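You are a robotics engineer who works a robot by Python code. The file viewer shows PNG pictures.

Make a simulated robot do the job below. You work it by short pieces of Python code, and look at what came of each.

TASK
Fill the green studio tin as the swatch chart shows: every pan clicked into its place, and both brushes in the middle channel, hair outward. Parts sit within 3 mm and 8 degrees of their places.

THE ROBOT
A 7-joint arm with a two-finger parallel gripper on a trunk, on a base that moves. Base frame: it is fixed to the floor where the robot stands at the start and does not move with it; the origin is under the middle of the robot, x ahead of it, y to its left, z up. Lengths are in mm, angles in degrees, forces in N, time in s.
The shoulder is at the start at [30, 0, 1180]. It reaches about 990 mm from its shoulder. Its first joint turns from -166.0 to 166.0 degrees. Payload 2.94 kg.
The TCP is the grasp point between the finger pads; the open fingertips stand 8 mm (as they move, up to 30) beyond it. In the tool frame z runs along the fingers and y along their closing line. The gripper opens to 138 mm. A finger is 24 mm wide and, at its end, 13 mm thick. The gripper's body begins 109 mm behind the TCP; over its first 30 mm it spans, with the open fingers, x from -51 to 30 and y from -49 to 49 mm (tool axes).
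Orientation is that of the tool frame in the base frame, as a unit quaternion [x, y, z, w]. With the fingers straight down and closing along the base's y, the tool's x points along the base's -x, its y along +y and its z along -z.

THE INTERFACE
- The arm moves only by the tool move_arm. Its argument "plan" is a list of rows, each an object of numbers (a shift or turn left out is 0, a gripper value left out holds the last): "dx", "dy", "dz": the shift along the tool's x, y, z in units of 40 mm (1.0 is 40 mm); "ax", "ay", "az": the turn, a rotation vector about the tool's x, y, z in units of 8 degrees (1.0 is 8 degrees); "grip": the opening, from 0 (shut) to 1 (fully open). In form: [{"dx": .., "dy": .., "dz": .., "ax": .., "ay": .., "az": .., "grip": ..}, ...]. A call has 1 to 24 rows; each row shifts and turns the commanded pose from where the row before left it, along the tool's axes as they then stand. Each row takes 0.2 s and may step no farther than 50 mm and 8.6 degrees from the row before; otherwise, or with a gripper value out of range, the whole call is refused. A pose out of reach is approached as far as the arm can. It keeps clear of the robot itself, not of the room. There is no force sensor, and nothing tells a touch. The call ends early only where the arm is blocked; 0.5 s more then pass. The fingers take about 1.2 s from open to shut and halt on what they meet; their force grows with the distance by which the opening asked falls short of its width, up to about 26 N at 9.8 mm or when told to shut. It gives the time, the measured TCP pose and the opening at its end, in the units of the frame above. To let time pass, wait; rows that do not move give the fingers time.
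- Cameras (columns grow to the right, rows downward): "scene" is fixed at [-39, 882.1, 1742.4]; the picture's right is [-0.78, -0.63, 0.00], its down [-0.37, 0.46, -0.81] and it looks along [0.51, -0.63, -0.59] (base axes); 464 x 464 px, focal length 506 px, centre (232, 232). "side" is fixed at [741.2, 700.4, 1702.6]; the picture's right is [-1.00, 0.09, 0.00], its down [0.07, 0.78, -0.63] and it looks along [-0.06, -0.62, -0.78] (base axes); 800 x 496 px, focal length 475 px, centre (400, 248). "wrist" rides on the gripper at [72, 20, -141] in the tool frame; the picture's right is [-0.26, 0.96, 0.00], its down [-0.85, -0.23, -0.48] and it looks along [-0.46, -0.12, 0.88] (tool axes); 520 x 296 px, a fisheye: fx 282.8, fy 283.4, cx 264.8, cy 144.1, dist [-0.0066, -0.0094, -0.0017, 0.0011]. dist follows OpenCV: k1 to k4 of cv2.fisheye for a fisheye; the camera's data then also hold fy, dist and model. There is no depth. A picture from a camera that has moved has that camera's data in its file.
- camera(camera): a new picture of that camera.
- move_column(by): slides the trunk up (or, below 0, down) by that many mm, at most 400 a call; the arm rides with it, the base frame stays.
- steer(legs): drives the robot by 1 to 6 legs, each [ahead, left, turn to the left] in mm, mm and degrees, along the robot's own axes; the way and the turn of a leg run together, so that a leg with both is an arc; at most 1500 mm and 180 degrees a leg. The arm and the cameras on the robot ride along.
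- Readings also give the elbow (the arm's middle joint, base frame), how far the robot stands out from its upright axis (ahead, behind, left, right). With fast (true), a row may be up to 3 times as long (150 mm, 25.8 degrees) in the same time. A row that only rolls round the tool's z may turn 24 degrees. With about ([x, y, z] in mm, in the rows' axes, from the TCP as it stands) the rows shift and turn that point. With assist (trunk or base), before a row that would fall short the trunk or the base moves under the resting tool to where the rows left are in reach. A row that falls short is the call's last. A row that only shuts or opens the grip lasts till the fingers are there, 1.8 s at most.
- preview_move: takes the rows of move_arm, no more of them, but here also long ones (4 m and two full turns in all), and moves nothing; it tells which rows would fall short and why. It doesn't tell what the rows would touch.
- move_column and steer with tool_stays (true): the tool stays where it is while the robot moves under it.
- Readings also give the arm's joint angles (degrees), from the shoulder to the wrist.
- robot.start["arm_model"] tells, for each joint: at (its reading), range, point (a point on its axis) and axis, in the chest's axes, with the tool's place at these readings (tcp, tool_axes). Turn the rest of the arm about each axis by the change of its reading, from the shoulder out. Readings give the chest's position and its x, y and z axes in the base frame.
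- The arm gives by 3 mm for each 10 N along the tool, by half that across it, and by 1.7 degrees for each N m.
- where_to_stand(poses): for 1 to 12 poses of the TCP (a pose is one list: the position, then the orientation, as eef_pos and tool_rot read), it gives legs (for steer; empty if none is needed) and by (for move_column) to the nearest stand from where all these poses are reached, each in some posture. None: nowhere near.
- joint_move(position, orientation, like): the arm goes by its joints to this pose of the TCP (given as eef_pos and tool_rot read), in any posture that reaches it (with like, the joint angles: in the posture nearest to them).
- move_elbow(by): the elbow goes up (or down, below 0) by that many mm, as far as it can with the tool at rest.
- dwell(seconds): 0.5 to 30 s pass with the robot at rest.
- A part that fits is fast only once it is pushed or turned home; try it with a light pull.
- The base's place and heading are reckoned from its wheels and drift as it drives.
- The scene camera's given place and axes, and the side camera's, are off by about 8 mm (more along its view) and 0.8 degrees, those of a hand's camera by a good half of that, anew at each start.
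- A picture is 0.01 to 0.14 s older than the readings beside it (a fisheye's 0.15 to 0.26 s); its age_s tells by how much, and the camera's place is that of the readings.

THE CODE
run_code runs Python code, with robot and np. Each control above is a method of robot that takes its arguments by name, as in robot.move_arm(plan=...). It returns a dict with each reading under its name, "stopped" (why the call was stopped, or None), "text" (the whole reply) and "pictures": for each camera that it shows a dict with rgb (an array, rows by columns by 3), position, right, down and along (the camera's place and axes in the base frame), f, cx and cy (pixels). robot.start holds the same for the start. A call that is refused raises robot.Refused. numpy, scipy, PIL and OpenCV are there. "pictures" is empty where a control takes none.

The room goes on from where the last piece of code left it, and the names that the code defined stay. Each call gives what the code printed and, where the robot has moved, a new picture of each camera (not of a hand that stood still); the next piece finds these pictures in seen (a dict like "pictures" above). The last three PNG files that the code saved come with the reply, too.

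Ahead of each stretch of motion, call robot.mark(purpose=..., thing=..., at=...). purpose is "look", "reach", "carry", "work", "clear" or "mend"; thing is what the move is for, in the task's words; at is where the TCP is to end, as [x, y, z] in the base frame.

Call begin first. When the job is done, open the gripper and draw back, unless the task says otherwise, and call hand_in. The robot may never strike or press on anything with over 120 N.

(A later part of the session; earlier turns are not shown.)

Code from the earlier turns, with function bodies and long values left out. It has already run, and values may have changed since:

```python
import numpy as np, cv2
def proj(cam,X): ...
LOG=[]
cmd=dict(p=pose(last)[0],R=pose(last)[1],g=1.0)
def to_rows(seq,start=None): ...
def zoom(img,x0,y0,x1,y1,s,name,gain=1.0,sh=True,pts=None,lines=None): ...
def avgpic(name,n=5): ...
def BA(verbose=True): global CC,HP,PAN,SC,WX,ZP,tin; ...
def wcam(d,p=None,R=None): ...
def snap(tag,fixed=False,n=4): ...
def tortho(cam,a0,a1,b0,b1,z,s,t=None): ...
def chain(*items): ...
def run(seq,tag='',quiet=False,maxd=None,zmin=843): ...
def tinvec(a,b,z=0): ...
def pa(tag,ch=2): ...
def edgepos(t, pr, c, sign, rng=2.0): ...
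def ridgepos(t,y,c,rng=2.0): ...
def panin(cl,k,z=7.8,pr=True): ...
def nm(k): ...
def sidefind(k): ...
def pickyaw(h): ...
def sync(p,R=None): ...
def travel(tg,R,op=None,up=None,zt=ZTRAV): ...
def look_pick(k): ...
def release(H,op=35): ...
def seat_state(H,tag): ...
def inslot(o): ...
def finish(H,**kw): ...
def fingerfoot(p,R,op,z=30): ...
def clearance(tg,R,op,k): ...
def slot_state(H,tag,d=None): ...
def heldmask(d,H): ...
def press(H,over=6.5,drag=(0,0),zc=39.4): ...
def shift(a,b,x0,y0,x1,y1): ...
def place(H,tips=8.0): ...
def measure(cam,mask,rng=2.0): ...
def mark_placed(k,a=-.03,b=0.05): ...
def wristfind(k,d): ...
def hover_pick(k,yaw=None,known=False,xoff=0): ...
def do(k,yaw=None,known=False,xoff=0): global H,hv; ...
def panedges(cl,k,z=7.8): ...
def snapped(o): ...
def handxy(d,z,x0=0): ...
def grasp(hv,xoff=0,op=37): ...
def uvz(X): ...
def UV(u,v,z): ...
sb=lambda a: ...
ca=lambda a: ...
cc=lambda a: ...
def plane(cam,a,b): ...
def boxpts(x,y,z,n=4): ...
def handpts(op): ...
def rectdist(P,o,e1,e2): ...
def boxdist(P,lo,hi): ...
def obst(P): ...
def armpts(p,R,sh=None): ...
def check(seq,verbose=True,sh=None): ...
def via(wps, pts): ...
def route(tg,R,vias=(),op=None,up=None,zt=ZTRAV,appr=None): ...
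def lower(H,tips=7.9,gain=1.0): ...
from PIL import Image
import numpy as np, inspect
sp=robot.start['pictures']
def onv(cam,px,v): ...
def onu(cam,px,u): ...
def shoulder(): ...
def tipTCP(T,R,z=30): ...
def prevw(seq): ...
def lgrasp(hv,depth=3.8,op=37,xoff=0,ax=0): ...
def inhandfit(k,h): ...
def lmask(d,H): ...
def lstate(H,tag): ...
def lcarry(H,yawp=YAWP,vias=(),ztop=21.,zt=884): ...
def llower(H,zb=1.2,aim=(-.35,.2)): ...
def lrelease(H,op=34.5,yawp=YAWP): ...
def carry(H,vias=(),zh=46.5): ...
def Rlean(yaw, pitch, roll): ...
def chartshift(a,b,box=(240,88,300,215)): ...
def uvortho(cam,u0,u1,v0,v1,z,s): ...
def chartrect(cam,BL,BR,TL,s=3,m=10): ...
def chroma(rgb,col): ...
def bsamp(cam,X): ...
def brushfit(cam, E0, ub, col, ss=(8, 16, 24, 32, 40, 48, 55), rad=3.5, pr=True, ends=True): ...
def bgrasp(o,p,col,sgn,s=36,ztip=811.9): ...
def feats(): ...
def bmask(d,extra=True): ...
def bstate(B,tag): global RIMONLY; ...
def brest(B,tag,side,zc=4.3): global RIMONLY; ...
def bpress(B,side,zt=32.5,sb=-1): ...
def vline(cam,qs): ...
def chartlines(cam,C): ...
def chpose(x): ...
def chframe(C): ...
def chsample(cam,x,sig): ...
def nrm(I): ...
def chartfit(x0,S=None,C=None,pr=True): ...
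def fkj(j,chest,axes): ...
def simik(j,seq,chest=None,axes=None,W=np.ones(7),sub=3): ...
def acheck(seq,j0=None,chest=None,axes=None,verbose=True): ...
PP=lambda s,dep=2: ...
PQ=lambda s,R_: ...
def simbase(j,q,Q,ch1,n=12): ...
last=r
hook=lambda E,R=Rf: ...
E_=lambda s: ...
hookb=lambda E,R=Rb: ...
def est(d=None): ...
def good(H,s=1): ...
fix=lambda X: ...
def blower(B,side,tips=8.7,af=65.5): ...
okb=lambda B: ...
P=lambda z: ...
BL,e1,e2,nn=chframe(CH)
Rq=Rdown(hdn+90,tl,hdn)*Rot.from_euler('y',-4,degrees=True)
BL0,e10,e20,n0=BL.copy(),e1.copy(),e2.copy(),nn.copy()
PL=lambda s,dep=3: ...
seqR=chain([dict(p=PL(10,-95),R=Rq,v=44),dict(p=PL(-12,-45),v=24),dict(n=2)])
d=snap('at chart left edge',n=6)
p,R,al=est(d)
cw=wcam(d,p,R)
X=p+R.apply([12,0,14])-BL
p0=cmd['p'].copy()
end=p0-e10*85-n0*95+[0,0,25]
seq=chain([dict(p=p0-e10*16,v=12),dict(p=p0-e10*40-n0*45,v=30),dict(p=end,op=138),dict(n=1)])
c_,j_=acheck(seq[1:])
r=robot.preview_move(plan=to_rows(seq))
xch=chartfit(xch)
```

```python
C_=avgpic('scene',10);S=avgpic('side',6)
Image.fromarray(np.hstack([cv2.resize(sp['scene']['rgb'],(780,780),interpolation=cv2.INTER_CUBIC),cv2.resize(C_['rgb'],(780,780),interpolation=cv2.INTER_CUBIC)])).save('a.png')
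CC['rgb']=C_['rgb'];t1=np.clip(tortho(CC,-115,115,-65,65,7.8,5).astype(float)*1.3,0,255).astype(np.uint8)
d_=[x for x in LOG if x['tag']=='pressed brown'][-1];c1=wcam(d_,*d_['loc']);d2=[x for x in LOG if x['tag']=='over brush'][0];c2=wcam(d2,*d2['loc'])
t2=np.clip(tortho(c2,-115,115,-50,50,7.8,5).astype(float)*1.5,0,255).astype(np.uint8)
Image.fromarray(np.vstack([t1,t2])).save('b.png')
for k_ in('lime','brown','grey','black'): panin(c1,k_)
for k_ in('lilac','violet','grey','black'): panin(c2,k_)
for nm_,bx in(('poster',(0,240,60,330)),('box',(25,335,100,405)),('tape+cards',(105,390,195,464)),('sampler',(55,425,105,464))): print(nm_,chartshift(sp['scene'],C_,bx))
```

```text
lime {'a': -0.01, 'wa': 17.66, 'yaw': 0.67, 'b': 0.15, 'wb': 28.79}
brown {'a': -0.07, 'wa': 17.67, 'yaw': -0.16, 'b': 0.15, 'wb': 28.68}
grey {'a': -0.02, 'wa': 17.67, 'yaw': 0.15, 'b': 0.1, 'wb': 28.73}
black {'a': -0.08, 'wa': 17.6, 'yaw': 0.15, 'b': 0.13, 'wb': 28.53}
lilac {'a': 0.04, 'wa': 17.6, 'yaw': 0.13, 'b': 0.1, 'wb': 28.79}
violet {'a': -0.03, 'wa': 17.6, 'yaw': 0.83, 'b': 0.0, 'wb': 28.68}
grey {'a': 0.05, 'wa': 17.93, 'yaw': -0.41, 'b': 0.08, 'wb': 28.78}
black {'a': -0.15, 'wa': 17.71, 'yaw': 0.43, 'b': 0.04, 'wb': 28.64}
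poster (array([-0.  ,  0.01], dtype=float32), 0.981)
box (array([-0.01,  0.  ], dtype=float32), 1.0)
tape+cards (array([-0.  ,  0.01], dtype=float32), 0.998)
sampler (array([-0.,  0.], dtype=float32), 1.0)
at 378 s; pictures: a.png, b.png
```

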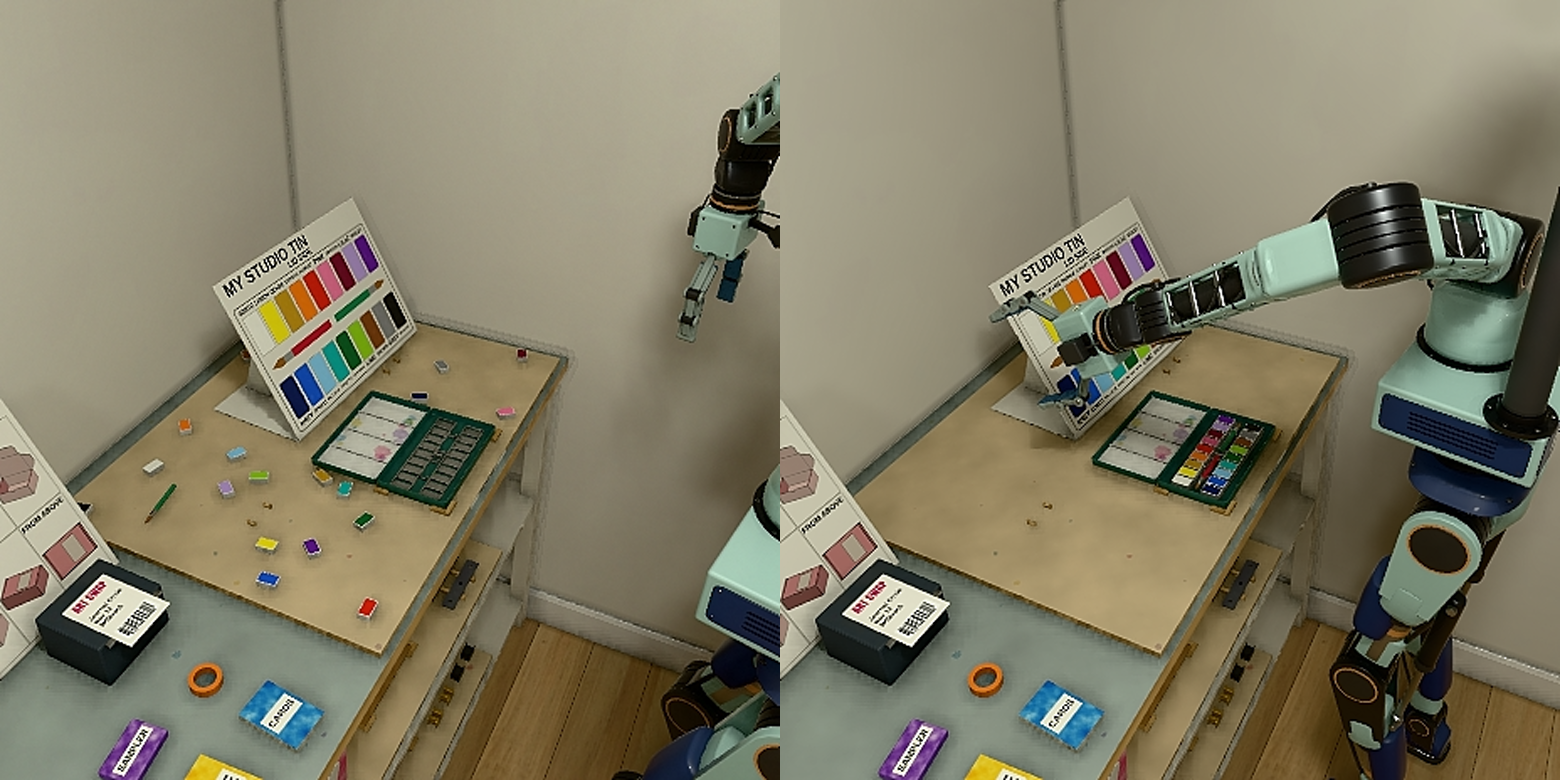

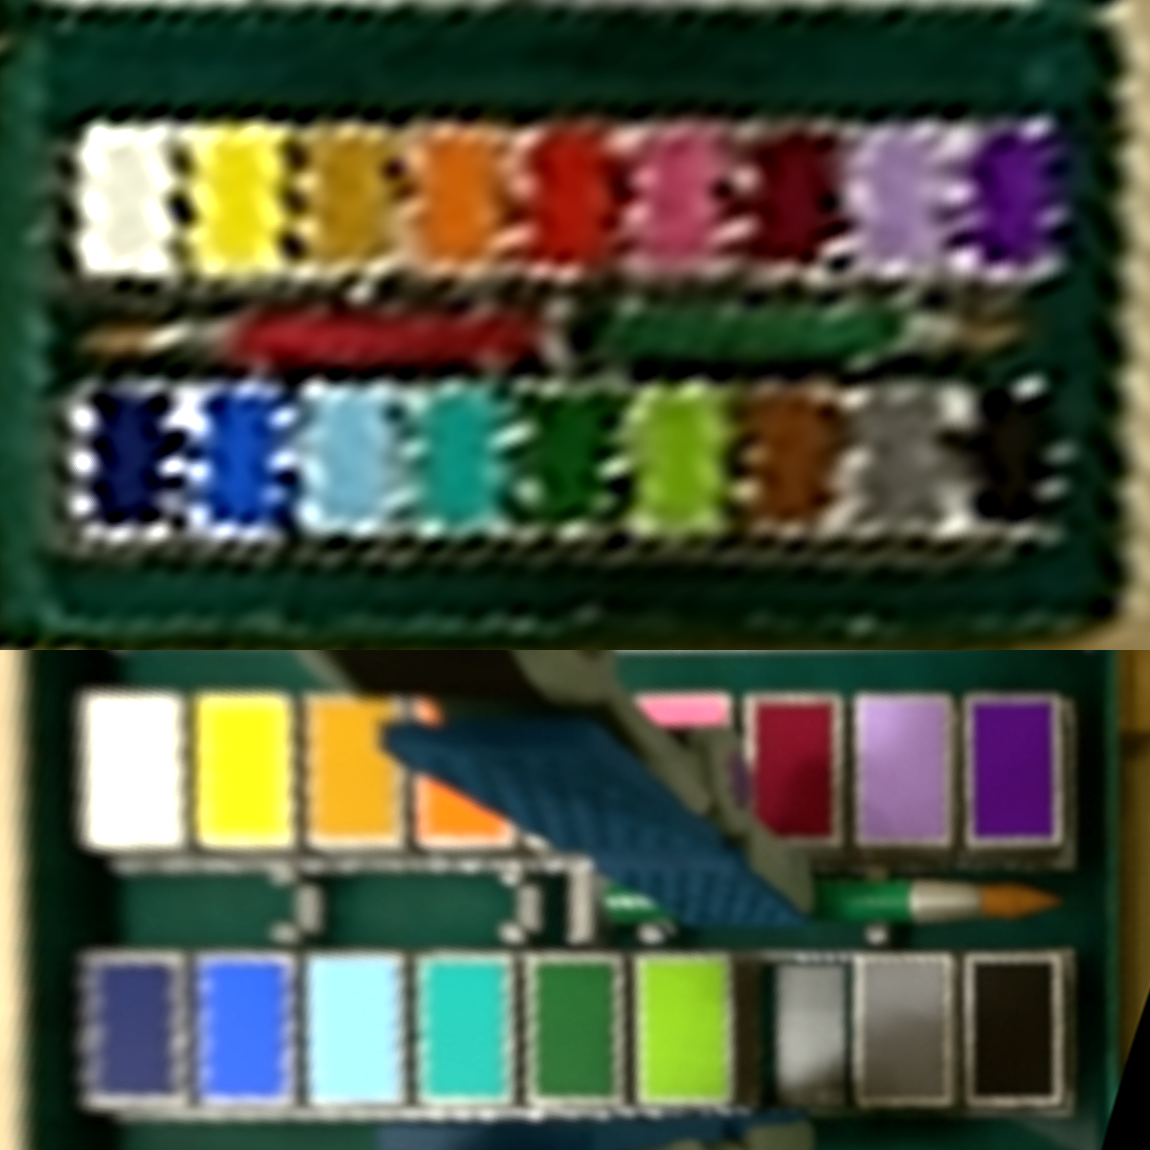

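Request:
hand_in()

```text
Handed in.
```

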